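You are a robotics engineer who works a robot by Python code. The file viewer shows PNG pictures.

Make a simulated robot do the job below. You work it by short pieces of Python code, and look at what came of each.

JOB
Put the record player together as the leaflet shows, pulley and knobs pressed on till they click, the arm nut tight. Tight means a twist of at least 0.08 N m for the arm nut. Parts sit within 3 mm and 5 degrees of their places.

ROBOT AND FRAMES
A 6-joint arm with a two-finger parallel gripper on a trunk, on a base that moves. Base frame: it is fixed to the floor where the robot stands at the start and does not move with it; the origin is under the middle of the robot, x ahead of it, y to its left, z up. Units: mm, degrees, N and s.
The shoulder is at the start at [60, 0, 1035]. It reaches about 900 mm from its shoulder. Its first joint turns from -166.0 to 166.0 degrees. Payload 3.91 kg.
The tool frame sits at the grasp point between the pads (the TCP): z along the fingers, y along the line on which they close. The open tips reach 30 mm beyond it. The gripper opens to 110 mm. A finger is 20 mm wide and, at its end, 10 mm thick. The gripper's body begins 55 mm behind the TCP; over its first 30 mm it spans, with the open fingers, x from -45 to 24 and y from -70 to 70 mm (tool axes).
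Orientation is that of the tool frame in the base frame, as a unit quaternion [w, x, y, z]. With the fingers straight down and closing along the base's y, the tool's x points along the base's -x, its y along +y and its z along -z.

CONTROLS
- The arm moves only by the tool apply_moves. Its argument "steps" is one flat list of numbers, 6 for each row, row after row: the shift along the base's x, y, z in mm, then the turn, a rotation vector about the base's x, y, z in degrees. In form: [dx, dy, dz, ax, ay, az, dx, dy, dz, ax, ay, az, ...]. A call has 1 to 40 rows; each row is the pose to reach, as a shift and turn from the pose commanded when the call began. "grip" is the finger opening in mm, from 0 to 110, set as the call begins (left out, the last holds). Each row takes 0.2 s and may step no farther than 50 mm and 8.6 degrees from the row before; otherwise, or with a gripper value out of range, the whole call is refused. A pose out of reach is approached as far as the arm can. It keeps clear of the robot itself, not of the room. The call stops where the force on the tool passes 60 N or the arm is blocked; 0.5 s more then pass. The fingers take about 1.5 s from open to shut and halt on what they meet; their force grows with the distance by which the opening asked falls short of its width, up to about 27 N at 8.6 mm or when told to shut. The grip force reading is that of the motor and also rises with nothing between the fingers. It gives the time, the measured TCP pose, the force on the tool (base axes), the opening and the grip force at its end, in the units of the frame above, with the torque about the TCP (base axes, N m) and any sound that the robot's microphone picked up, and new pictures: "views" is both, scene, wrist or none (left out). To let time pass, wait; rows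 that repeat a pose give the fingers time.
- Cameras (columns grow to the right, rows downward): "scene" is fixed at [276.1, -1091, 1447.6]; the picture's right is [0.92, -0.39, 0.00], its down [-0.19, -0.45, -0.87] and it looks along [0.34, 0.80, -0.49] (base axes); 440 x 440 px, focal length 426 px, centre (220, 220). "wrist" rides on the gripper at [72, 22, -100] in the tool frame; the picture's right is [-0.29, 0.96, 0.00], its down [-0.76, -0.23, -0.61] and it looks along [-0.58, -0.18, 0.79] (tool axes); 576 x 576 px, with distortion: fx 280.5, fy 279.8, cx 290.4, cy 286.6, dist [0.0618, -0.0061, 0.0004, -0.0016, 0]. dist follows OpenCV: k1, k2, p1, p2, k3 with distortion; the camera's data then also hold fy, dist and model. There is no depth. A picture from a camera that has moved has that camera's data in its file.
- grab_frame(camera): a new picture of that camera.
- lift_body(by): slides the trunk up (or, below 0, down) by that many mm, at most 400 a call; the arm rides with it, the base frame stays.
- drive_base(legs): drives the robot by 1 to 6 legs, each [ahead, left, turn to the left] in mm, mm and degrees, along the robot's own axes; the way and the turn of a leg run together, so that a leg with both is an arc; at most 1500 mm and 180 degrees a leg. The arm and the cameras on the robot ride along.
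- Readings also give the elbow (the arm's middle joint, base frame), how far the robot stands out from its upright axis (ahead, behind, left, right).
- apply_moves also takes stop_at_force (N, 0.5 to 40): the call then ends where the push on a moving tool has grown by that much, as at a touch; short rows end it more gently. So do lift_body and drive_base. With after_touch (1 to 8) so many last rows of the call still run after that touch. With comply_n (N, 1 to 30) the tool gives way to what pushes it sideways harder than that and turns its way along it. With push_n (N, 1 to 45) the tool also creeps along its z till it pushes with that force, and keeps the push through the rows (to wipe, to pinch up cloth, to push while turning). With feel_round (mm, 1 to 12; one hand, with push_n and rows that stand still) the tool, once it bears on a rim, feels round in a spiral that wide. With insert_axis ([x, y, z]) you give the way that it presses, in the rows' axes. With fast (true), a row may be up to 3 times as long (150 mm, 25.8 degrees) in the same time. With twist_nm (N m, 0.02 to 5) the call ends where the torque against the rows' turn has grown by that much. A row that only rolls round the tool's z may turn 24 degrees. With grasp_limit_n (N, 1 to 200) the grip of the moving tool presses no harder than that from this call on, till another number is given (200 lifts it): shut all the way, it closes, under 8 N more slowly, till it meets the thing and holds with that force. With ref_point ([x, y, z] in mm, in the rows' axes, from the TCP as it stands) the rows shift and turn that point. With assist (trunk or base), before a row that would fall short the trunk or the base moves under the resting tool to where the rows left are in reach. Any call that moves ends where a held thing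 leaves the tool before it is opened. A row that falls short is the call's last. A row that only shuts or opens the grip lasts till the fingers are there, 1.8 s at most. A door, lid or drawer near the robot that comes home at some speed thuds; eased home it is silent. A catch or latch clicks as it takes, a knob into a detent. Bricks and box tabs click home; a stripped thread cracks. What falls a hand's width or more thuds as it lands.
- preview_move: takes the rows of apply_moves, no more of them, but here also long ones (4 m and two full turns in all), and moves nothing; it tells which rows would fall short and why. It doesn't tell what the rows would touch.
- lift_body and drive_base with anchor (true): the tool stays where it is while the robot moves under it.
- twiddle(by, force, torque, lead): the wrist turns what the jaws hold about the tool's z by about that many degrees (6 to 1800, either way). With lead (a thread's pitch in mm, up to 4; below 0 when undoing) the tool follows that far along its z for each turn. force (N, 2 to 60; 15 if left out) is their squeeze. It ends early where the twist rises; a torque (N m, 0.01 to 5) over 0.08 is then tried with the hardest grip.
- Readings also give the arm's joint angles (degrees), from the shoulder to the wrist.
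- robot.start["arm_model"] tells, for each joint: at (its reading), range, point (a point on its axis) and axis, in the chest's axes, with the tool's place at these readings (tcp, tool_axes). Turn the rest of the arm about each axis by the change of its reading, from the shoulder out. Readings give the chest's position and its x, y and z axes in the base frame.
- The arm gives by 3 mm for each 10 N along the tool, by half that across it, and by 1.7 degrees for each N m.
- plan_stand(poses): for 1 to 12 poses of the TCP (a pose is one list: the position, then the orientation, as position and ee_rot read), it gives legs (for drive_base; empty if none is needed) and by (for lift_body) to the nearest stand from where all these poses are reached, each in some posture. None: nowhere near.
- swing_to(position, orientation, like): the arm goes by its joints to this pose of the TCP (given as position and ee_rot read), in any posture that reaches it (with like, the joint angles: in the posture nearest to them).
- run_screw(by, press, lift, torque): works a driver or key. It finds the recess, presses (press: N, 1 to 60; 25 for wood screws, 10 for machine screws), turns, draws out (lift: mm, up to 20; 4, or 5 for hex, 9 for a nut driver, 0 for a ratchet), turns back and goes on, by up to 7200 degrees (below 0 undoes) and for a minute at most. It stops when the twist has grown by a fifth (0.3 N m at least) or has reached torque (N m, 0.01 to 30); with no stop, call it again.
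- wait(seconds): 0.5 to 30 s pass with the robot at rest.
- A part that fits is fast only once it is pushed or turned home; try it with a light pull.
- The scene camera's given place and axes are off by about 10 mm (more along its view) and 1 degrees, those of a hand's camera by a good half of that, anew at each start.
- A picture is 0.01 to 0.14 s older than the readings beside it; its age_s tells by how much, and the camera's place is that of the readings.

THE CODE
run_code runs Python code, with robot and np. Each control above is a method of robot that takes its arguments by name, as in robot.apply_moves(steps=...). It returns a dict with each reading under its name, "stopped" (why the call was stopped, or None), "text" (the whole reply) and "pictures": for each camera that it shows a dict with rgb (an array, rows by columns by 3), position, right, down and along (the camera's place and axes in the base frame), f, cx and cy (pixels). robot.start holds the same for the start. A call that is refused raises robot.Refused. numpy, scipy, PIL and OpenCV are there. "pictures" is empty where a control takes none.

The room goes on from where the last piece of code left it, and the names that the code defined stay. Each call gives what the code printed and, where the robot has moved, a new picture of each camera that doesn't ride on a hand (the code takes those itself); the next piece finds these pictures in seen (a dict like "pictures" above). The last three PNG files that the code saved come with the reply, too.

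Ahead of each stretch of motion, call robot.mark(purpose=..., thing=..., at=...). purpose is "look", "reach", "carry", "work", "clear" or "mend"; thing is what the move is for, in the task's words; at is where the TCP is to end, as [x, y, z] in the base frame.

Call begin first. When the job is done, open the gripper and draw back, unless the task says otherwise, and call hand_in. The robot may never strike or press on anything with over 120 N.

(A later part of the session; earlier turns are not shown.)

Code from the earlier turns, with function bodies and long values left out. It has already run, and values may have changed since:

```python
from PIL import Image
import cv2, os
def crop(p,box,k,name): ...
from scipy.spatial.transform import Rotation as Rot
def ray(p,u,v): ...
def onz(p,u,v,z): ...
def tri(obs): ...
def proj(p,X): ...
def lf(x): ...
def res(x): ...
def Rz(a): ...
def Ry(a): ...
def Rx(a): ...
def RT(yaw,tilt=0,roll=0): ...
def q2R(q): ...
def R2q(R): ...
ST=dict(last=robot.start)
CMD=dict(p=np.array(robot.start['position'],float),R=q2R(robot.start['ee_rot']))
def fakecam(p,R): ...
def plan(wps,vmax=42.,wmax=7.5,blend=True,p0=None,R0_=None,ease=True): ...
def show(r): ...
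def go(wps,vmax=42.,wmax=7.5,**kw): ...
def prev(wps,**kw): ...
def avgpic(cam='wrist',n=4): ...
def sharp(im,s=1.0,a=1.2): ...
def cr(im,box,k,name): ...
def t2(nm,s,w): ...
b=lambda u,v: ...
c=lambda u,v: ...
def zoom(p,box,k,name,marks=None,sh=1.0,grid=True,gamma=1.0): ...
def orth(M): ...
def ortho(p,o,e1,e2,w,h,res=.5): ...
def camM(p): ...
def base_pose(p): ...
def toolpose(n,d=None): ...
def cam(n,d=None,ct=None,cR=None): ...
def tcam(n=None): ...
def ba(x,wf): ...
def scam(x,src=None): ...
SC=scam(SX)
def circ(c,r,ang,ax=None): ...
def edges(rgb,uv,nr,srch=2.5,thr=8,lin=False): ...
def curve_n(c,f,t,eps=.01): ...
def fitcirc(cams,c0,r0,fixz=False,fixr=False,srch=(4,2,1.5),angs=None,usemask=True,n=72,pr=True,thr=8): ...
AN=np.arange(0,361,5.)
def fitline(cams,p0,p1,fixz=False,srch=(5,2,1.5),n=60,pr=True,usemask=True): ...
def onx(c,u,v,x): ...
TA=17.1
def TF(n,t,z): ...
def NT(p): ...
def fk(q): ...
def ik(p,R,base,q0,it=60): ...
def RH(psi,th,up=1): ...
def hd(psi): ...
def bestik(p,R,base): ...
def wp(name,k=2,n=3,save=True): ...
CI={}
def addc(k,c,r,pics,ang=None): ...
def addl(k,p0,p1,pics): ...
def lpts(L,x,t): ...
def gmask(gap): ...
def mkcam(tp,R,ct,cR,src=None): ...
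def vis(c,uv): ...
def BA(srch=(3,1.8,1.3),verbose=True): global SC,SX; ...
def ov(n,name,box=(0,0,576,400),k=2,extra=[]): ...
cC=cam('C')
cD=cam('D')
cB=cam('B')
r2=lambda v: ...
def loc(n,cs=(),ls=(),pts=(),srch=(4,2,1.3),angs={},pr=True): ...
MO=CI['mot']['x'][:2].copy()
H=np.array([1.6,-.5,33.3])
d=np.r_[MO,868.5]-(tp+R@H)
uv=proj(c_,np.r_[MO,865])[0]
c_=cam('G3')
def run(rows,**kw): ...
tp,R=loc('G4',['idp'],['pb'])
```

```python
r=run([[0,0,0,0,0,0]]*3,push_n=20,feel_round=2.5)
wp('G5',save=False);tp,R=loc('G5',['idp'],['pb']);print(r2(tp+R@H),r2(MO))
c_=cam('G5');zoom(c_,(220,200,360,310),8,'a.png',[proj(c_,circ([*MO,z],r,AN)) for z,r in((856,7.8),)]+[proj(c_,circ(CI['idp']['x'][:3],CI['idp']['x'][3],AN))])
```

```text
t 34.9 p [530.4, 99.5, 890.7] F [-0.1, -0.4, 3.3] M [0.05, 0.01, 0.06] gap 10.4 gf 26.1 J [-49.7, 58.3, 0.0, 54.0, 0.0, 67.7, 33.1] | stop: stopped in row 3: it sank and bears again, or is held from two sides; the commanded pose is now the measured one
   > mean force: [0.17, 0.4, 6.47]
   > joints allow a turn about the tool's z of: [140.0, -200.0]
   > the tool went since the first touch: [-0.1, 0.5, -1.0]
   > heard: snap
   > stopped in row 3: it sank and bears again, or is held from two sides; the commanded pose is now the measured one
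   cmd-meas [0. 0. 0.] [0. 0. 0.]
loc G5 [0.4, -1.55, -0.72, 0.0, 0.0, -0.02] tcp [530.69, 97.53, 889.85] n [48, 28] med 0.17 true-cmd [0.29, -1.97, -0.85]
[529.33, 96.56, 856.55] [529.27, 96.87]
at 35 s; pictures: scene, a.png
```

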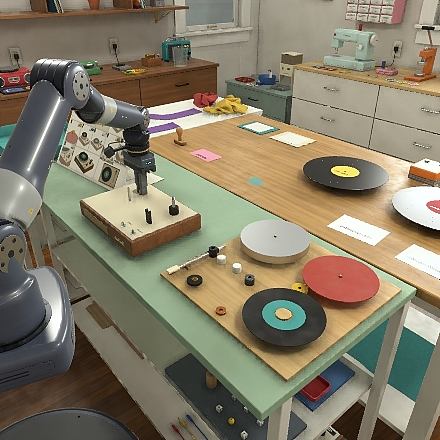

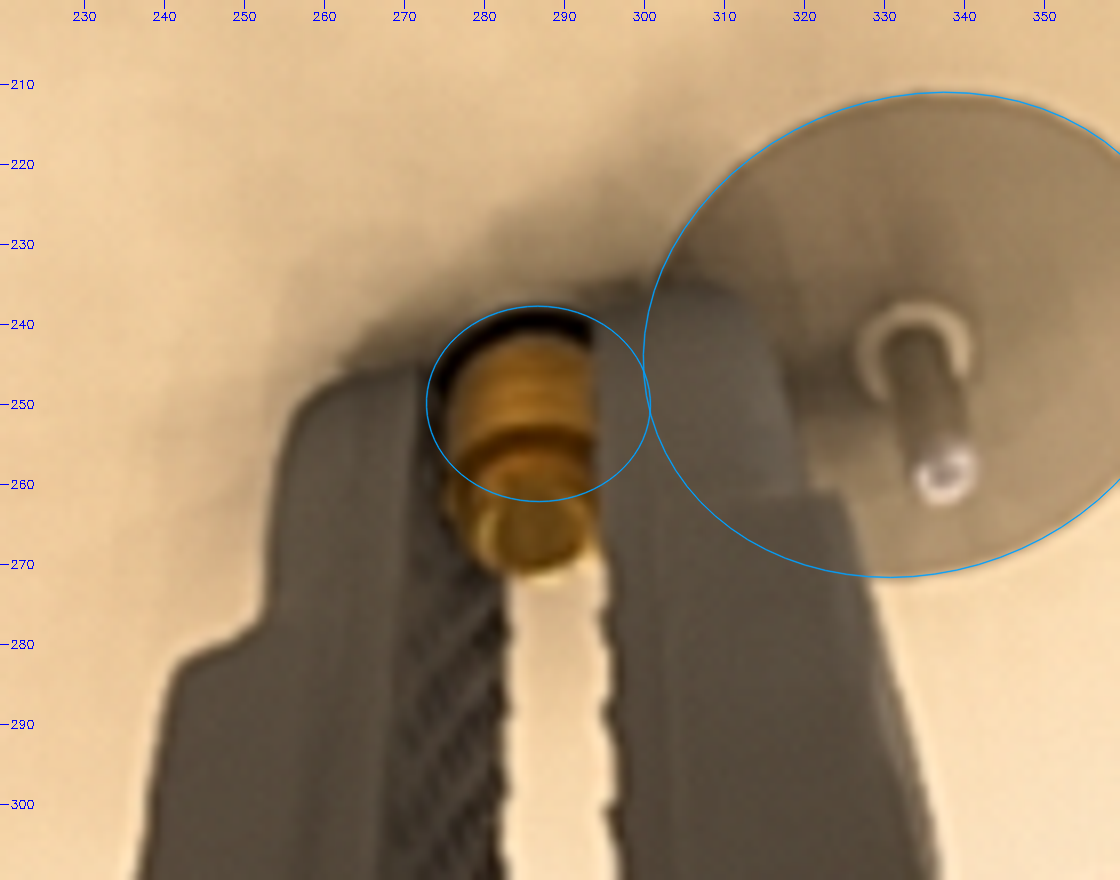

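```python
r=run([[0,0,1,0,0,0],[0,0,1.6,0,0,0],[0,0,1.6,0,0,0],[0,0,1.6,0,0,0]])
wp('G6',save=False);tp,R=loc('G6',['idp'],['pb']);print(r2(tp+R@H),r2(MO))
```

```text
t 36.0 p [530.4, 99.7, 891.4] F [-2.0, -1.1, 1.4] M [0.02, 0.04, -0.05] gap 10.4 gf 26.5 J [-49.7, 58.3, 0.0, 53.9, 0.0, 67.8, 33.1] | stop: None
   > mean force: [-1.45, -0.61, 0.47]
   > joints allow a turn about the tool's z of: [140.0, -200.0]
   > heard: pop
   cmd-meas [ 0.  -0.2  0.9] [ 0.1 -0.1  0. ]
loc G6 [0.97, -1.27, 0.11, -0.0, -0.01, -0.01] tcp [531.18, 97.84, 890.82] n [49, 28] med 0.13 true-cmd [0.78, -1.66, -1.48]
[529.78, 96.84, 857.53] [529.27, 96.87]
at 36 s; pictures: scene
```

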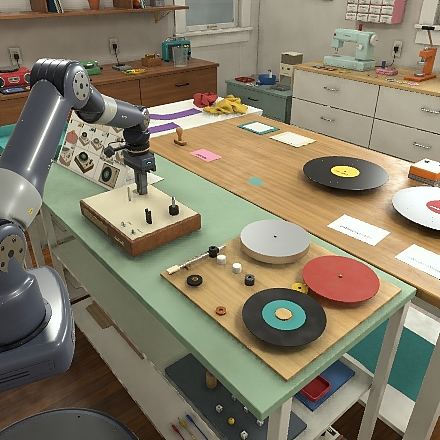

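```python
robot.mark(purpose='mend',thing='pulley',at=[530.7,97.6,889.5])
r=run([[-.3,0,4,0,0,0],[-.4,0,9.3,0,0,0]])
wp('G7',save=False);tp,R=loc('G7',['idp'],['pb']);print(r2(tp+R@H),r2(MO))
c_=cam('G7');zoom(c_,(220,200,360,310),8,'a.png',[proj(c_,circ([*MO,z],r,AN)) for z,r in((856,7.8),)]+[proj(c_,circ(CI['idp']['x'][:3],CI['idp']['x'][3],AN))])
```

```text
t 36.9 p [529.8, 99.9, 901.9] F [-0.5, -0.1, 0.1] M [0.01, 0.02, -0.02] gap 10.4 gf 28.0 J [-49.8, 57.5, 0.0, 53.7, 0.0, 68.8, 33.2] | stop: None
   > joints allow a turn about the tool's z of: [140.0, -200.0]
   cmd-meas [ 0.2 -0.4 -0.3] [0. 0. 0.]
loc G7 [0.67, -1.72, -0.61, -0.0, -0.0, -0.02] tcp [530.73, 97.71, 900.26] n [52, 28] med 0.14 true-cmd [0.73, -1.79, -1.34]
[529.33, 96.75, 866.96] [529.27, 96.87]
at 37 s; pictures: scene, a.png
```

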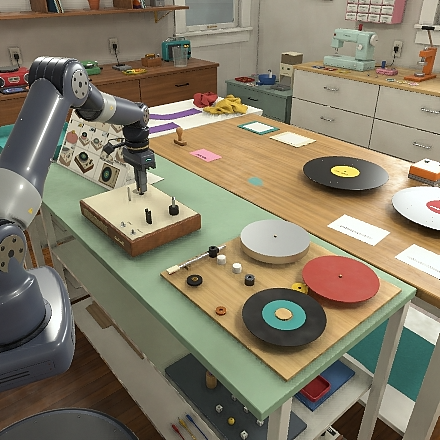

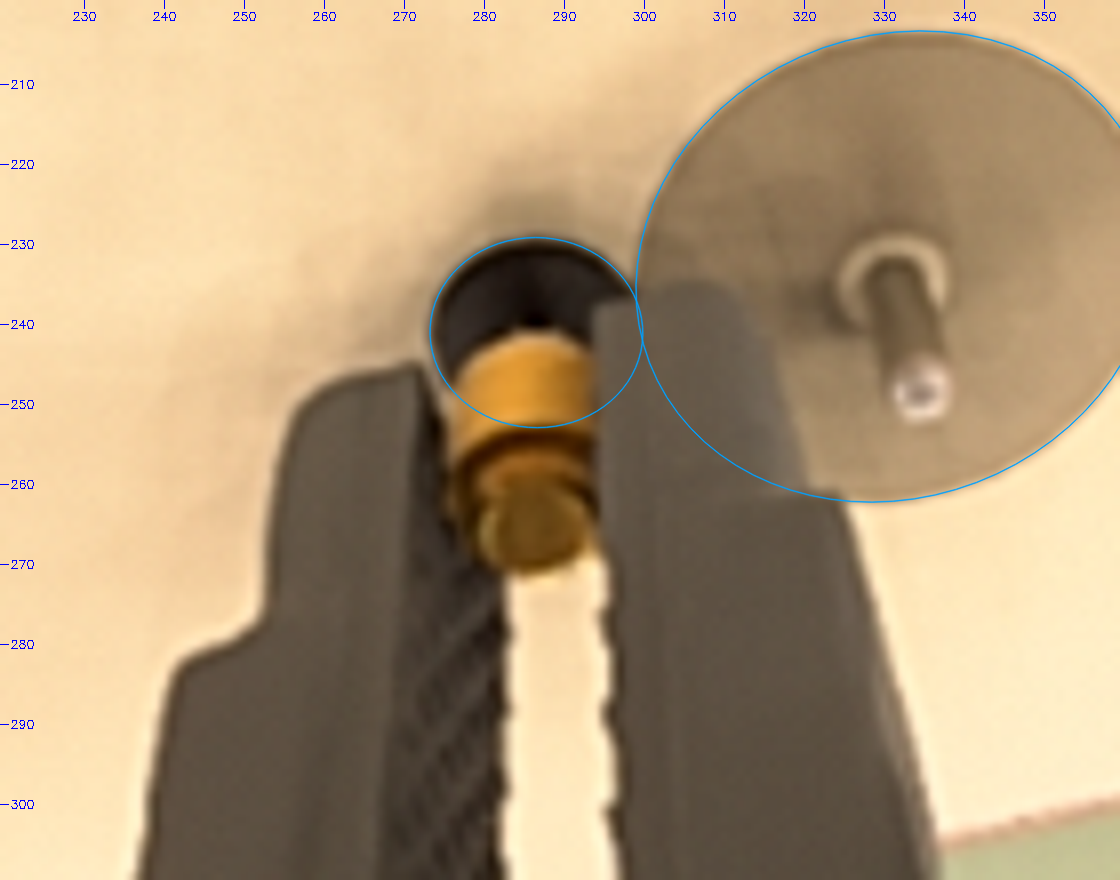

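```python
r=run([[0,0,0,0,0,0]]*3,push_n=25,feel_round=2)
wp('G8',save=False);tp,R=loc('G8',['idp'],['pb']);print(r2(tp+R@H),r2(MO))
r=run([[0,0,0,0,0,0]]*5,push_n=22)
wp('G9',save=False);tp,R=loc('G9',['idp'],['pb']);print(r2(tp+R@H),r2(MO))
c_=cam('G9');zoom(c_,(220,200,360,310),8,'a.png',[proj(c_,circ([*MO,z],r,AN)) for z,r in((856,7.8),)]+[proj(c_,circ(CI['idp']['x'][:3],CI['idp']['x'][3],AN))])
```

```text
t 39.2 p [530.1, 99.5, 890.8] F [-0.5, 0.0, 1.3] M [-0.04, 0.01, 0.01] gap 10.4 gf 27.3 J [-49.7, 58.4, 0.0, 53.7, 0.1, 68.0, 33.0] | stop: stopped in row 3: it sank and bears again, or is held from two sides; the commanded pose is now the measured one
   > mean force: [-0.73, -1.06, 5.94]
   > joints allow a turn about the tool's z of: [140.0, -200.0]
   > the tool went since the first touch: [0.0, 0.1, -0.1]
   > stopped in row 3: it sank and bears again, or is held from two sides; the commanded pose is now the measured one
   cmd-meas [0. 0. 0.] [0. 0. 0.]
loc G8 [1.14, -1.2, -0.07, -0.02, -0.01, 0.01] tcp [531.04, 97.96, 890.51] n [48, 28] med 0.15 true-cmd [0.94, -1.54, -0.29]
[529.57, 96.97, 857.22] [529.27, 96.87]
t 40.5 p [530.1, 98.2, 890.4] F [-1.8, -2.9, 21.4] M [-0.09, 0.1, 0.04] gap 10.4 gf 26.9 J [-49.7, 58.6, 0.0, 53.6, 0.1, 67.8, 33.0] | stop: None
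   > mean force: [-2.06, -2.58, 18.49]
   > joints allow a turn about the tool's z of: [140.0, -200.0]
   cmd-meas [0. 0. 0.] [0. 0. 0.]
loc G9 [0.78, -0.45, -0.3, 0.01, 0.0, -0.02] tcp [530.73, 97.53, 889.96] n [48, 28] med 0.14 true-cmd [0.63, -0.67, -0.44]
[529.27, 96.55, 856.67] [529.27, 96.87]
at 41 s; pictures: scene, a.png
```

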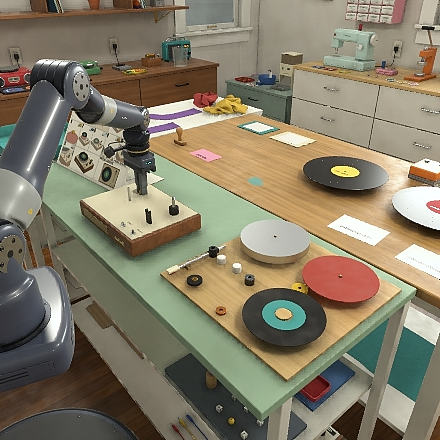

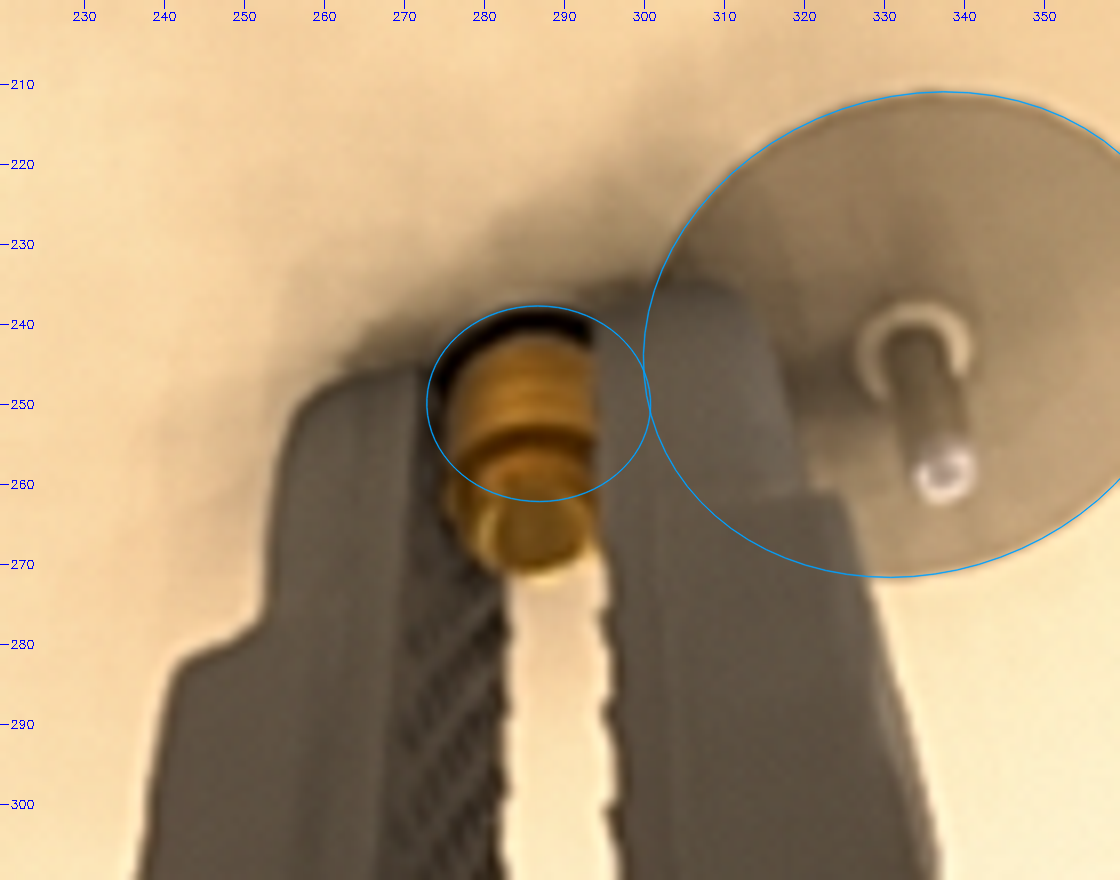

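```python
r=run([[0,0,2,0,0,0],[0,0,4,0,0,0],[0,0,4,0,0,0],[0,0,4,0,0,0]])
wp('G10',save=False);tp,R=loc('G10',['idp'],['pb']);print(r2(tp+R@H),r2(MO))
```

```text
t 41.4 p [530.0, 98.2, 890.4] F [1.1, -0.8, 13.4] M [-0.06, 0.0, -0.01] gap 10.4 gf 26.7 J [-49.7, 58.4, 0.0, 54.0, 0.0, 67.6, 33.1] | stop: None
   > mean force: [0.65, -1.44, 14.58]
   > joints allow a turn about the tool's z of: [140.0, -200.0]
   cmd-meas [0.1 0.  4. ] [-0.   0.2 -0. ]
loc G10 [0.73, -0.43, -0.4, 0.02, 0.01, -0.03] tcp [530.66, 97.52, 889.92] n [48, 28] med 0.12 true-cmd [0.56, -0.68, -4.48]
[529.29, 96.57, 856.62] [529.27, 96.87]
at 41 s; pictures: scene
```

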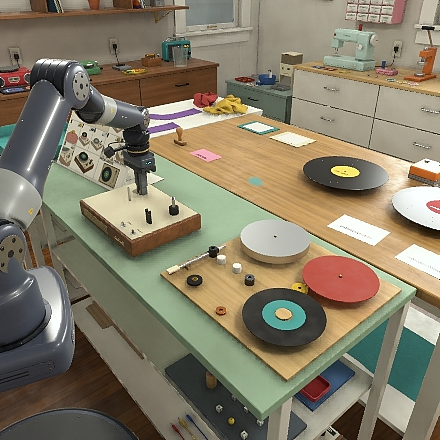

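```python
r=run([[0,0,4,0,0,0]]*4)
for i in range(6):
    fz=r['mean force'][2] if 'mean force' in r else r['contact_force'][2]
    if fz<-1.5 or r['position'][2]>891.8: break
    r=run([[0,0,1.0,0,0,0]]*4)
wp('G10',save=False);tp,R=loc('G10',['idp'],['pb']);print(r2(tp+R@H),r2(MO))
```

```text
t 42.3 p [530.0, 98.2, 890.4] F [2.5, 0.7, 5.7] M [0.03, -0.03, 0.03] gap 10.4 gf 26.9 J [-49.7, 58.3, 0.0, 54.1, 0.0, 67.5, 33.1] | stop: None
   > mean force: [1.91, 0.33, 5.75]
   > joints allow a turn about the tool's z of: [140.0, -200.0]
   cmd-meas [0.1 0.  8. ] [-0.   0.2 -0. ]
t 43.4 p [529.7, 98.1, 890.4] F [-1.4, -0.8, 3.5] M [0.0, 0.02, -0.02] gap 10.4 gf 26.9 J [-49.7, 58.3, 0.0, 54.0, 0.1, 67.7, 33.1] | stop: None
   > mean force: [1.4, 0.57, 3.87]
   > joints allow a turn about the tool's z of: [140.0, -200.0]
   cmd-meas [0.4 0.1 9. ] [-0.   0.1 -0. ]
t 44.3 p [529.8, 98.1, 890.4] F [-1.2, -0.9, 2.7] M [0.02, -0.01, 0.0] gap 10.4 gf 26.7 J [-49.7, 58.4, 0.0, 54.0, 0.2, 67.8, 33.0] | stop: None
   > mean force: [-0.55, 0.02, 2.38]
   > joints allow a turn about the tool's z of: [140.0, -200.0]
   cmd-meas [ 0.3  0.1 10. ] [0. 0. 0.]
t 45.2 p [530.0, 98.0, 890.5] F [0.2, 0.2, 0.6] M [0.03, 0.0, 0.02] gap 10.4 gf 27.0 J [-49.7, 58.3, 0.0, 54.0, 0.1, 67.8, 33.0] | stop: None
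   > mean force: [-0.28, 0.05, -0.13]
   > joints allow a turn about the tool's z of: [140.0, -200.0]
   cmd-meas [ 0.1  0.2 10.9] [ 0.1  0.  -0. ]
t 46.1 p [531.1, 97.2, 891.8] F [0.6, 0.1, -0.7] M [-0.04, -0.02, -0.03] gap 10.4 gf 27.1 J [-49.7, 58.3, 0.0, 53.9, 0.1, 68.0, 33.0] | stop: None
   > mean force: [0.06, 0.31, -0.2]
   > joints allow a turn about the tool's z of: [140.0, -200.0]
   cmd-meas [-1.   1.  10.6] [-0.   0.1 -0. ]
t 47.0 p [532.1, 97.9, 891.4] F [0.0, -1.8, -0.6] M [0.01, -0.01, -0.01] gap 10.4 gf 27.3 J [-49.6, 58.2, 0.0, 53.8, 0.1, 68.1, 33.0] | stop: None
   > mean force: [0.17, 0.04, -0.07]
   > joints allow a turn about the tool's z of: [140.0, -200.0]
   cmd-meas [-2.   0.3 12. ] [-0.   0.1 -0. ]
t 47.9 p [530.8, 98.2, 893.4] F [-0.7, -1.4, 0.5] M [-0.02, 0.05, -0.01] gap 10.4 gf 27.2 J [-49.6, 58.1, 0.0, 53.7, 0.2, 68.3, 33.0] | stop: None
   > mean force: [-0.18, 0.19, -0.09]
   > joints allow a turn about the tool's z of: [140.0, -200.0]
   cmd-meas [-0.7  0.  11. ] [0. 0. 0.]
loc G10 [0.26, -0.86, -0.05, -0.01, -0.02, 0.0] tcp [531.32, 97.39, 893.51] n [51, 28] med 0.17 true-cmd [1.22, -0.81, -10.89]
[529.82, 96.37, 860.22] [529.27, 96.87]
at 48 s; pictures: scene
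```

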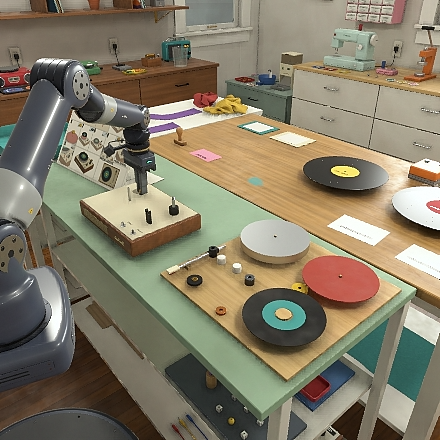

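```python
CMD['p']=np.array([530.1,98.2,893.5])
run([[-.5,.3,12,0,0,0],[-.5,.3,28,0,0,0],[-.5,.3,32,0,0,0],[-.5,.3,24,0,0,0],[-.5,.3,12,0,0,0],[-.5,.3,8.5,0,0,0],[-.5,.3,8.5,0,0,0]])
wp('G11',save=False);tp,R=loc('G11',['idp'],['pb']);print(r2(tp+R@H),r2(MO))
```

```text
t 49.4 p [530.7, 98.4, 901.6] F [0.3, -0.5, 0.2] M [0.01, -0.04, -0.02] gap 10.4 gf 27.0 J [-49.7, 57.5, 0.0, 53.4, 0.1, 69.3, 33.0] | stop: None
   > joints allow a turn about the tool's z of: [140.0, -200.0]
   cmd-meas [-1.1  0.1  0.4] [ 0.1  0.  -0. ]
loc G11 [0.47, -0.34, 0.23, 0.02, -0.0, -0.03] tcp [531.27, 97.53, 901.37] n [53, 28] med 0.11 true-cmd [1.67, -0.97, -0.63]
[529.75, 96.51, 868.08] [529.27, 96.87]
at 49 s; pictures: scene
```

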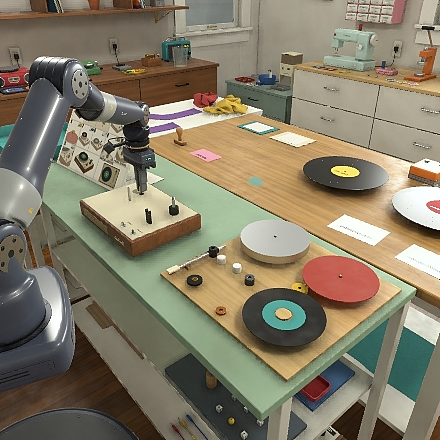

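```python
r=run([[0,0,0,0,0,0]]*3,push_n=25,feel_round=2)
wp('G12',save=False);tp,R=loc('G12',['idp'],['pb']);print(r2(tp+R@H),r2(MO))
```

```text
t 51.8 p [529.0, 97.8, 889.8] F [-2.1, -1.0, -0.3] M [-0.01, 0.04, -0.01] gap 10.4 gf 27.4 J [-49.7, 58.3, 0.0, 54.0, 0.1, 67.7, 33.0] | stop: stopped in row 3: it sank and bears again, or is held from two sides; the commanded pose is now the measured one
   > mean force: [-1.4, -0.79, 5.47]
   > joints allow a turn about the tool's z of: [140.0, -200.0]
   > the tool went since the first touch: [-0.5, 0.0, -0.8]
   > heard: snap
   > stopped in row 3: it sank and bears again, or is held from two sides; the commanded pose is now the measured one
   cmd-meas [0. 0. 0.] [0. 0. 0.]
loc G12 [0.89, -0.2, 0.45, -0.0, -0.02, -0.0] tcp [530.81, 97.55, 889.8] n [48, 28] med 0.13 true-cmd [1.81, -0.25, 0.0]
[529.35, 96.58, 856.51] [529.27, 96.87]
at 52 s; pictures: scene
```

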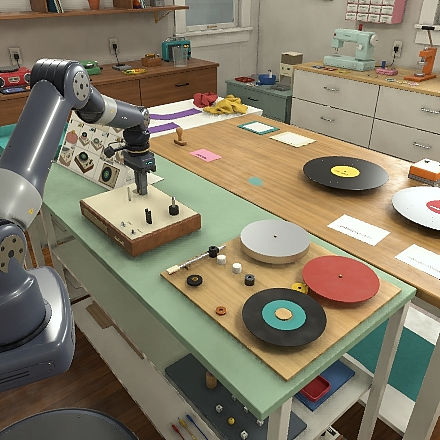

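```python
robot.mark(purpose='work',thing='pulley',at=[530.8,97.6,890.])
r=run([[0,0,.5,0,0,0]]*4)
wp('G13',save=False);tp,R=loc('G13',['idp'],['pb']);print(r2(tp+R@H),r2(MO))
```

```text
t 52.6 p [529.0, 97.8, 889.8] F [-0.5, 0.3, -0.6] M [0.01, 0.04, 0.01] gap 10.4 gf 26.7 J [-49.7, 58.3, 0.0, 54.0, 0.1, 67.7, 33.0] | stop: None
   > mean force: [-0.71, 0.14, -0.32]
   > joints allow a turn about the tool's z of: [140.0, -200.0]
   cmd-meas [0.  0.  0.5] [-0.1 -0.   0. ]
loc G13 [0.91, -0.29, 0.43, -0.01, -0.02, 0.01] tcp [530.84, 97.52, 889.78] n [48, 28] med 0.15 true-cmd [1.84, -0.28, -0.52]
[529.38, 96.58, 856.48] [529.27, 96.87]
at 53 s; pictures: scene
```

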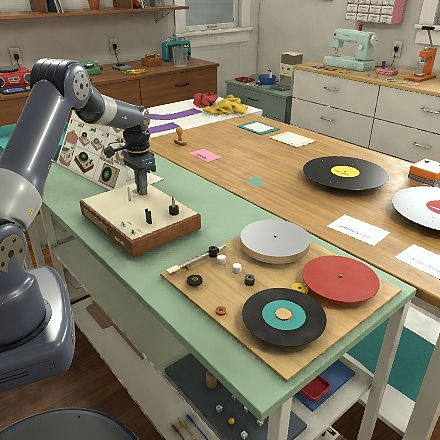

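```python
r=run([[0,0,.45,0,0,0]]*4)
wp('G13',save=False);tp,R=loc('G13',['idp'],['pb']);print(r2(tp+R@H),r2(MO))
```

```text
t 53.5 p [529.5, 97.6, 889.9] F [-2.0, 1.1, -0.7] M [0.03, 0.03, 0.0] gap 10.4 gf 27.3 J [-49.6, 58.3, 0.0, 54.0, 0.2, 67.7, 32.9] | stop: None
   > mean force: [-1.78, 0.47, -0.12]
   > joints allow a turn about the tool's z of: [140.0, -200.0]
   > heard: pop
   cmd-meas [-0.5  0.2  0.9] [-0.1 -0.1  0. ]
loc G13 [1.29, -0.56, 0.22, 0.0, -0.01, -0.01] tcp [531.33, 97.37, 889.99] n [48, 28] med 0.14 true-cmd [2.33, -0.43, -0.76]
[529.84, 96.41, 856.7] [529.27, 96.87]
at 54 s; pictures: scene
```

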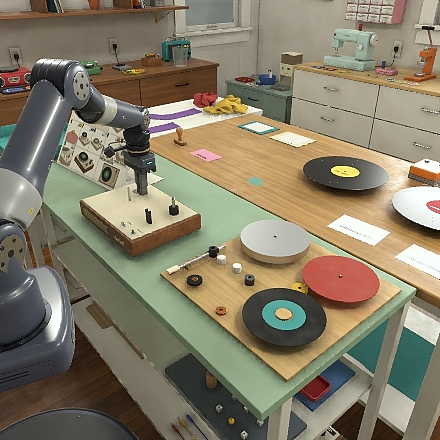

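```python
robot.mark(purpose='mend',thing='pulley',at=[530.8,97.6,889.8])
run([[-.6,.1,6,0,0,0],[-.6,.1,16,0,0,0],[-.6,.1,31,0,0,0],[-.6,.1,35,0,0,0],[-.6,.1,27,0,0,0],[-.6,.1,15,0,0,0],[-.6,.1,11.5,0,0,0],[-.6,.1,11.5,0,0,0]])
wp('G11',save=False);tp,R=loc('G11',['idp'],['pb']);print(r2(tp+R@H),r2(MO))
e=np.linalg.norm((tp+R@H)[:2]-MO)
if e<1.2:
    r=run([[0,0,0,0,0,0]]*3,push_n=25,feel_round=2)
    wp('G12',save=False);tp,R=loc('G12',['idp'],['pb']);print(r2(tp+R@H),r2(MO))
```

```text
t 55.2 p [530.7, 99.3, 899.7] F [0.8, 1.1, 0.3] M [0.02, -0.04, 0.0] gap 10.4 gf 26.4 J [-49.7, 57.6, 0.0, 53.3, 0.1, 69.1, 33.0] | stop: None
   > joints allow a turn about the tool's z of: [140.0, -200.0]
   cmd-meas [-2.3 -1.4  2.5] [0. 0. 0.]
loc G11 [1.09, -0.42, -0.11, 0.01, -0.0, -0.03] tcp [531.68, 98.3, 900.26] n [52, 28] med 0.15 true-cmd [3.28, 0.4, -1.99]
[530.23, 97.34, 866.97] [529.27, 96.87]
t 57.9 p [530.3, 99.6, 890.5] F [-2.0, -2.2, 2.7] M [-0.04, 0.0, 0.01] gap 10.4 gf 26.7 J [-49.7, 58.6, 0.0, 53.4, 0.2, 68.3, 33.0] | stop: stopped in row 3: it sank and bears again, or is held from two sides; the commanded pose is now the measured one
   > mean force: [-1.17, -1.38, 8.64]
   > joints allow a turn about the tool's z of: [140.0, -200.0]
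   > the tool went since the first touch: [-0.3, -0.1, -8.7]
   > stopped in row 3: it sank and bears again, or is held from two sides; the commanded pose is now the measured one
   cmd-meas [0. 0. 0.] [0. 0. 0.]
loc G12 [0.46, -1.05, -0.49, 0.0, 0.0, -0.02] tcp [531.19, 98.09, 889.86] n [48, 28] med 0.14 true-cmd [0.89, -1.51, -0.64]
[529.63, 97.04, 856.57] [529.27, 96.87]
at 58 s; pictures: scene
```

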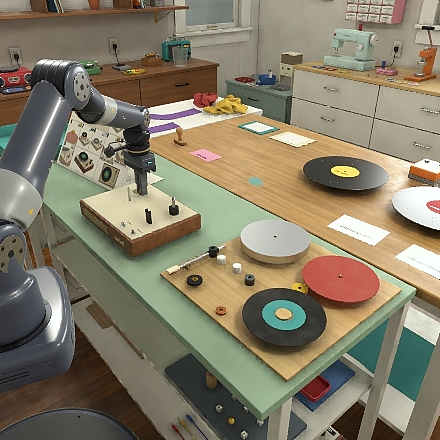

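```python
r=run([[-.6,-.8,3,0,0,0]]*3)
wp('G11',save=False);tp,R=loc('G11',['idp'],['pb']);print(r2(tp+R@H),r2(MO))
```

```text
t 58.5 p [530.4, 98.1, 893.1] F [-0.6, -0.3, -0.1] M [0.05, -0.01, 0.01] gap 10.4 gf 27.2 J [-49.6, 58.0, 0.0, 54.0, 0.3, 68.1, 32.9] | stop: None
   > mean force: [-0.26, 0.11, -0.51]
   > joints allow a turn about the tool's z of: [140.0, -200.0]
   cmd-meas [-0.7  0.7  0.4] [-0.4  0.1  0. ]
loc G11 [0.62, -1.03, -0.05, -0.01, -0.01, -0.0] tcp [531.05, 97.17, 892.69] n [50, 28] med 0.13 true-cmd [1.35, -1.63, -0.81]
[529.53, 96.23, 859.4] [529.27, 96.87]
at 59 s; pictures: scene
```

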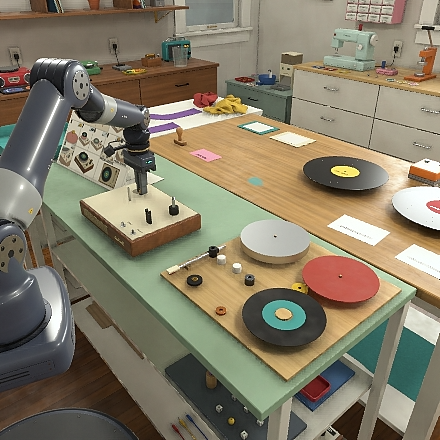

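```python
r=run([[-.15,.2,0,0,0,0]]*6,push_n=14)
wp('G12',save=False);tp,R=loc('G12',['idp'],['pb']);print(r2(tp+R@H),r2(MO))
```

```text
t 59.9 p [529.5, 98.2, 889.6] F [0.3, -0.1, 14.4] M [-0.04, 0.04, 0.03] gap 10.4 gf 26.6 J [-49.7, 58.4, 0.0, 53.9, 0.2, 67.6, 33.0] | stop: None
   > mean force: [-0.62, 0.29, 13.83]
   > joints allow a turn about the tool's z of: [140.0, -200.0]
   cmd-meas [0. 0. 0.] [0. 0. 0.]
loc G12 [0.75, -0.52, -0.0, 0.01, -0.0, -0.02] tcp [530.82, 97.49, 889.61] n [48, 28] med 0.13 true-cmd [1.32, -0.71, 0.01]
[529.45, 96.6, 856.31] [529.27, 96.87]
at 60 s; pictures: scene
```

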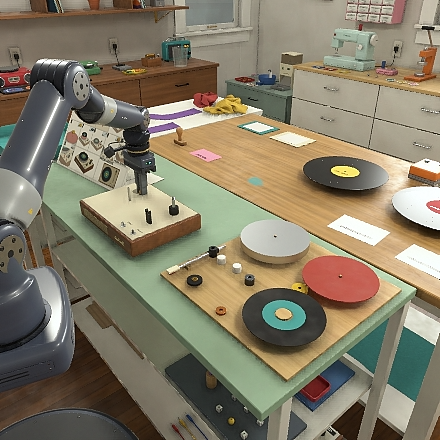

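```python
run([[0,0,7,0,0,0],[0,0,16,0,0,0],[0,0,34,0,0,0],[0,0,52,0,0,0]])
CMD['p']=CMD['p']-[0,0,7]
wp('G14',save=False);tp,R=loc('G14',['idp','mot'],['pb']);print(r2(tp+R@H),r2(MO))
T=tcam('G14')
xb=fitcirc([T],[1,0,33.3],6,fixz=True,fixr=True,angs=[(-70,50)],usemask=False,srch=(3,1.5))
xt=fitcirc([T],[1,0,18.8],4,fixz=True,fixr=True,angs=[(120,250)],usemask=False,srch=(2,1.5))
zoom(T,(250,195,350,285),10,'a.png')
```

```text
t 61.3 p [529.3, 99.3, 935.6] F [-0.3, -0.1, -0.8] M [0.0, -0.02, 0.02] gap 10.4 gf 27.6 J [-49.7, 55.2, 0.0, 51.8, 0.2, 73.2, 33.0] | stop: None
   > joints allow a turn about the tool's z of: [140.0, -200.0]
   cmd-meas [ 0.2 -1.1  6. ] [ 0.2 -0.3  0.1]
loc G14 [0.55, -1.14, -0.22, -0.02, -0.01, -0.0] tcp [530.76, 98.46, 934.46] n [63, 31, 28] med 0.1 true-cmd [1.26, 0.26, -0.14]
[529.18, 97.52, 901.16] [529.27, 96.87]
c [1.05, -0.43, 33.3] dia 12.00 med 0.07 [65]
c [1.74, -0.72, 18.8] dia 8.00 med 0.16 [71]
at 61 s; pictures: scene, a.png
```

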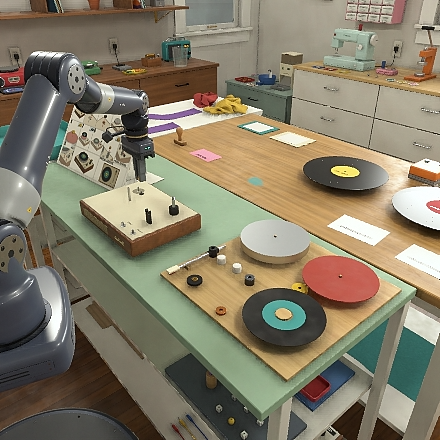

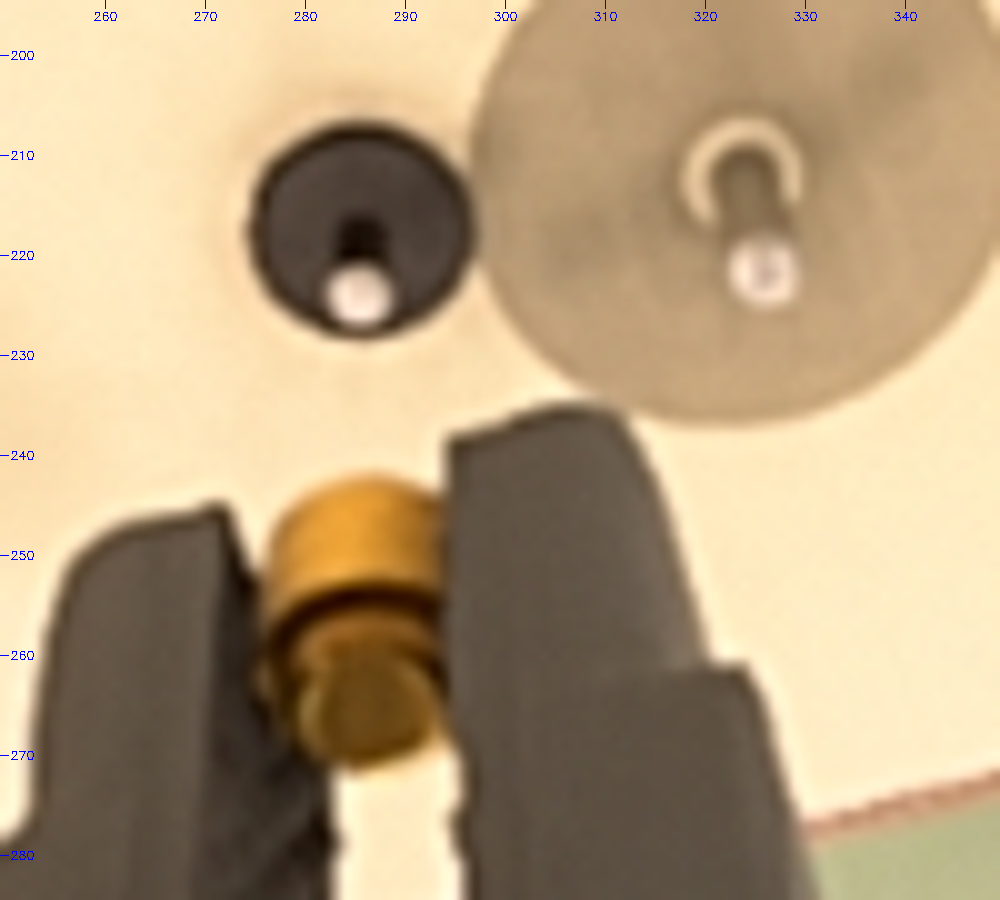

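```python
run([[-.3,-.8,-z,0,0,0] for z in (10,22,29,32,32,32)])
wp('G11',save=False);tp,R=loc('G11',['idp'],['pb']);print(r2(tp+R@H))
```

```text
t 62.5 p [530.6, 97.9, 901.5] F [0.9, -0.2, -0.3] M [0.02, -0.01, -0.01] gap 10.4 gf 26.9 J [-49.5, 57.3, 0.0, 53.7, 0.2, 69.1, 32.8] | stop: None
   > mean force: [0.4, 0.2, -0.07]
   > joints allow a turn about the tool's z of: [140.0, -200.0]
   cmd-meas [-1.4 -0.5  1.1] [ 0.3 -0.3 -0. ]
loc G11 [0.57, -1.0, -0.04, 0.01, -0.0, -0.03] tcp [531.19, 96.47, 901.79] n [53, 28] med 0.12 true-cmd [1.99, -0.93, -0.81]
[529.65, 95.47, 868.49]
at 63 s; pictures: scene
```

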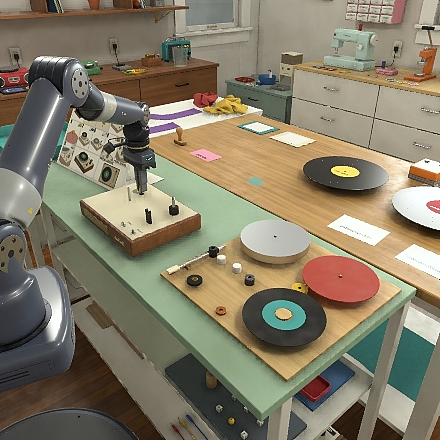

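```python
run([[-.3,.9,-.5,0,0,0]]*3)
wp('G11',save=False);tp,R=loc('G11',['idp'],['pb']);print(r2(tp+R@H))
e=np.linalg.norm((tp+R@H)[:2]-[529.35,96.58])
if e<.6:
    r=run([[0,0,0,0,0,0]]*3,push_n=25,feel_round=2)
    wp('G12',save=False);tp,R=loc('G12',['idp'],['pb']);print(r2(tp+R@H))
```

```text
t 63.3 p [530.2, 98.2, 901.7] F [-0.1, -0.9, 0.2] M [-0.03, 0.01, 0.02] gap 10.4 gf 27.1 J [-49.6, 57.3, 0.0, 53.7, 0.2, 69.1, 32.9] | stop: None
   > mean force: [-0.16, 0.16, 0.0]
   > joints allow a turn about the tool's z of: [140.0, -200.0]
   cmd-meas [-1.3  0.1  0.4] [ 0.3 -0.3 -0. ]
loc G11 [0.69, -1.01, -0.03, 0.01, -0.01, -0.02] tcp [530.86, 96.78, 901.95] n [53, 28] med 0.12 true-cmd [1.96, -1.52, -0.15]
[529.33, 95.78, 868.66]
at 63 s; pictures: scene
```

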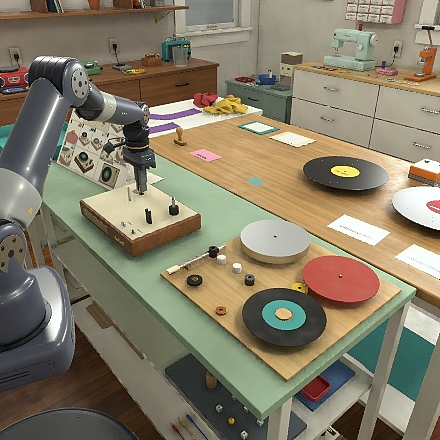

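```python
run([[0,.4,-1,0,0,0]]*2)
wp('G11',save=False);tp,R=loc('G11',['idp'],['pb']);print(r2(tp+R@H))
e=np.linalg.norm((tp+R@H)[:2]-[529.35,96.58])
if e<.7:
    r=run([[0,0,0,0,0,0]]*3,push_n=25,feel_round=2)
    wp('G12',save=False);tp,R=loc('G12',['idp'],['pb']);print(r2(tp+R@H))
```

```text
t 64.1 p [529.6, 97.6, 900.8] F [0.1, 0.7, -0.5] M [-0.03, 0.0, 0.0] gap 10.4 gf 27.1 J [-49.7, 57.4, 0.0, 53.8, 0.2, 68.9, 32.9] | stop: None
   > joints allow a turn about the tool's z of: [140.0, -200.0]
   cmd-meas [-0.7  1.1  0.3] [ 0.3 -0.3 -0. ]
loc G11 [0.44, -0.68, 0.08, 0.01, -0.01, -0.02] tcp [530.41, 97.07, 900.45] n [52, 28] med 0.11 true-cmd [1.51, -1.63, -0.65]
[528.87, 96.09, 867.16]
t 66.4 p [529.5, 97.2, 890.4] F [-0.3, 0.5, 0.4] M [-0.02, 0.0, -0.02] gap 10.4 gf 26.3 J [-49.6, 58.3, 0.0, 54.0, 0.3, 67.7, 32.9] | stop: stopped in row 3: it sank and bears again, or is held from two sides; the commanded pose is now the measured one
   > mean force: [-0.07, 0.44, 5.57]
   > joints allow a turn about the tool's z of: [140.0, -200.0]
   > the tool went since the first touch: [0.0, 0.0, -0.7]
   > heard: snap
   > stopped in row 3: it sank and bears again, or is held from two sides; the commanded pose is now the measured one
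   cmd-meas [0. 0. 0.] [0. 0. 0.]
loc G12 [0.32, 0.12, -0.09, 0.0, -0.01, -0.0] tcp [530.84, 97.47, 889.93] n [48, 28] med 0.16 true-cmd [1.34, 0.27, -0.47]
[529.3, 96.54, 856.64]
at 66 s; pictures: scene
```

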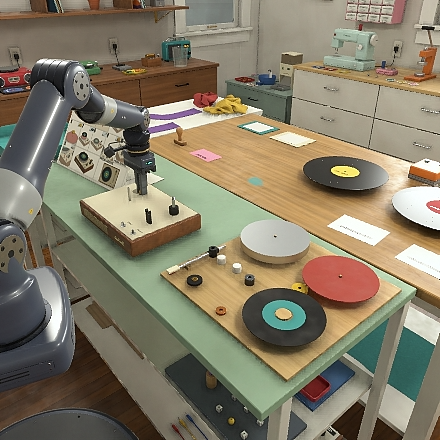

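```python
robot.mark(purpose='clear',thing='pulley',at=[530.,97.,940.])
r=run([[0,0,0,0,0,0]],grip=19)
wp('G15',save=False);zoom(cam('G15'),(220,200,360,310),8,'a.png')
if 'pop' not in r['text']:
    WS=CI['wshh']['x'][:2].copy();p=CMD['p'];CMD['R']=q2R(r['ee_rot'])
    run([[0,0,10,0,0,0],[0,0,28,0,0,0]])
    robot.mark(purpose='reach',thing='washer',at=[float(WS[0]),float(WS[1]),836.5])
    go([((531,75,950),RT(TA)),((545,-60,965),None),((562,-330,925),None),((WS[0],WS[1]+15,880),None),((WS[0],WS[1],862),RT(TA))],grip=38)
    wp('H');tp,R=loc('H',['wsh','wshh','idl','idh','rec','lab','cw','kA','kB'])
```

```text
t 67.0 p [530.2, 98.0, 889.1] F [0.2, -0.9, 0.0] M [-0.02, 0.02, -0.01] gap 19.0 gf 0.0 J [-49.6, 58.5, 0.0, 53.9, 0.3, 67.7, 32.9] | stop: None
   > mean force: [-0.13, 0.29, 0.39]
   > joints allow a turn about the tool's z of: [140.0, -200.0]
   cmd-meas [-0.7 -0.8  1.3] [ 0.  -0.1 -0. ]
t 67.9 p [531.6, 98.8, 918.5] F [0.2, 0.2, 0.9] M [0.02, -0.01, -0.01] gap 19.0 gf 0.0 J [-49.6, 56.3, 0.0, 52.5, 0.3, 71.2, 32.9] | stop: None
   > joints allow a turn about the tool's z of: [140.0, -200.0]
   cmd-meas [-2.1 -1.6 -0.1] [0. 0. 0.]
t 71.9 p [573.8, -439.1, 859.0] F [0.1, -0.3, 0.4] M [0.03, -0.01, 0.01] gap 37.5 gf 0.0 J [11.4, 41.3, 0.0, 94.8, 0.3, 43.6, -28.2] | stop: None
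   > joints allow a turn about the tool's z of: [200.0, -140.0]
   cmd-meas [-3.9  0.7  3. ] [-0.1  0.3 -0.3]
loc H [-0.23, -0.05, 0.3, 0.08, 0.01, -0.06] tcp [573.53, -439.83, 859.29] n [45, 30, 64, 30, 27, 23, 0, 32, 0] med 0.35 true-cmd [3.68, -1.41, -2.71]
at 72 s; pictures: scene, a.png, H.png
```

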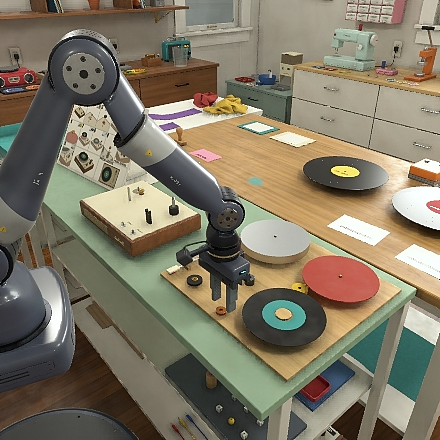

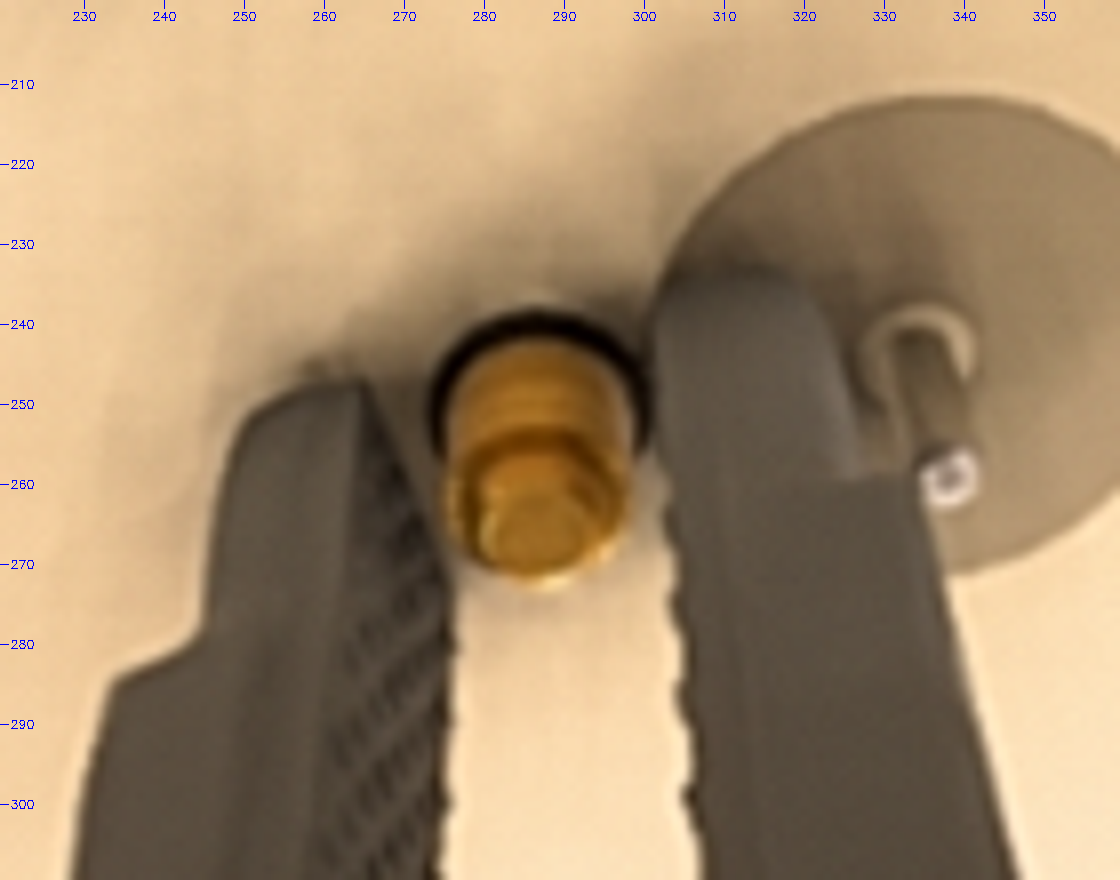

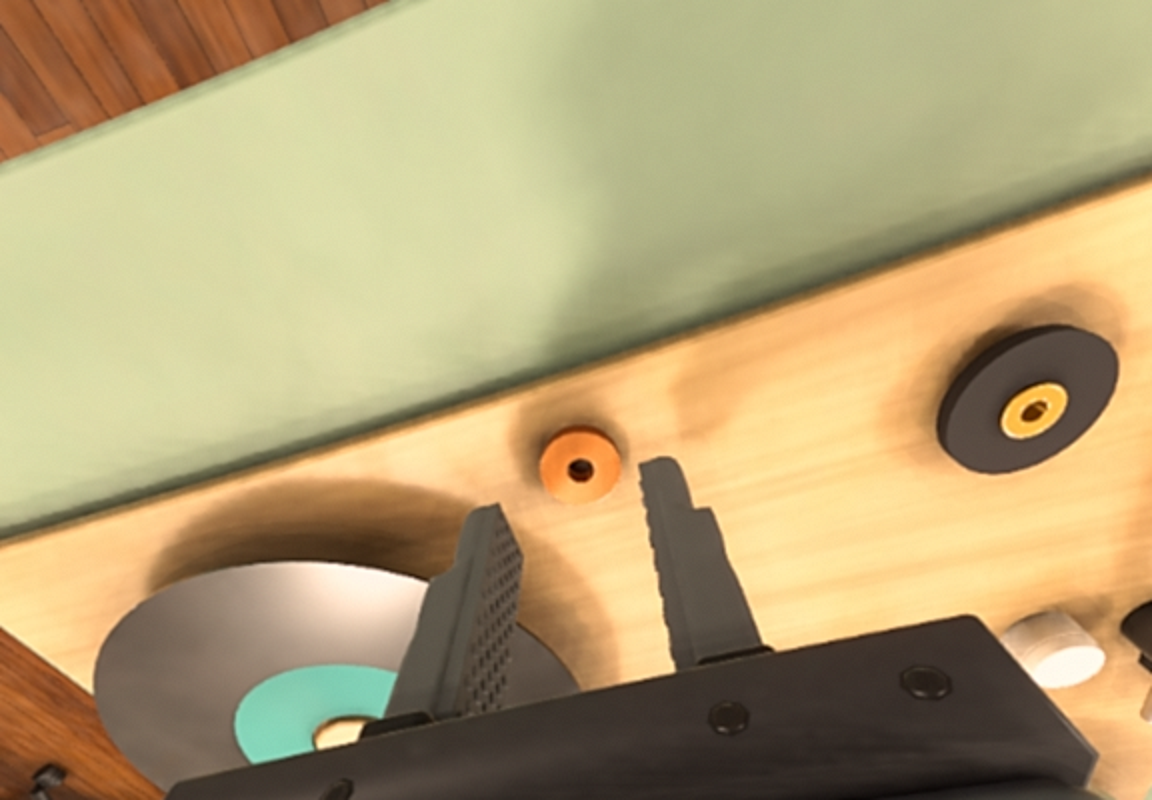

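```python
tp,R=loc('H',['wshh','idh','rec','lab','kA']);cH=cam('H')
print('washer hole');wh=fitcirc([cH,cB,cC,cD],CI['wshh']['x'][:3],3.5,srch=(2,1.3))
print('idler hub');ih=fitcirc([cH,cB,cC,cD],CI['idh']['x'][:3],7.2,srch=(2,1.3))
def strip(cams,X,ms,hs,name,sz=400):
    ims=[]
    for c_,h in zip(cams,hs):
        uv=proj(c_,X)[0].astype(int);k=sz//(2*h)
        col=[zoom(c_,(uv[0]-h,uv[1]-h,uv[0]+h,uv[1]+h),k,None,m,grid=False,sh=.5) for m in (None,[proj(c_,q) for q in ms])]
        ims.append(np.vstack([cv2.resize(x,(sz,sz)) for x in col]))
    Image.fromarray(np.hstack(ims)).save(name)
strip([cH,cB,cC,SC],wh[:3],[circ([*wh[:2],z],11.5,AN) for z in(811.7,806.7)],[25,20,20,10],'a.png')
strip([cH,cB,cC,SC],ih[:3],[circ([*ih[:2],z],r,AN) for z,r in((820,7),(818,19),(812,19),(805,7))],[50,25,40,10],'b.png')
```

```text
loc H [-0.2, -0.2, 0.33, 0.09, 0.03, -0.04] tcp [573.55, -439.98, 859.33] n [30, 30, 28, 23, 32] med 0.32 true-cmd [3.7, -1.56, -2.67]
washer hole
c [569.8, -438.55, 812.04] dia 7.10 med 0.17 [72, 72, 72, 72]
idler hub
c [550.41, -322.88, 819.95] dia 14.42 med 0.12 [72, 72, 72, 72]
at 72 s; pictures: a.png, b.png
```

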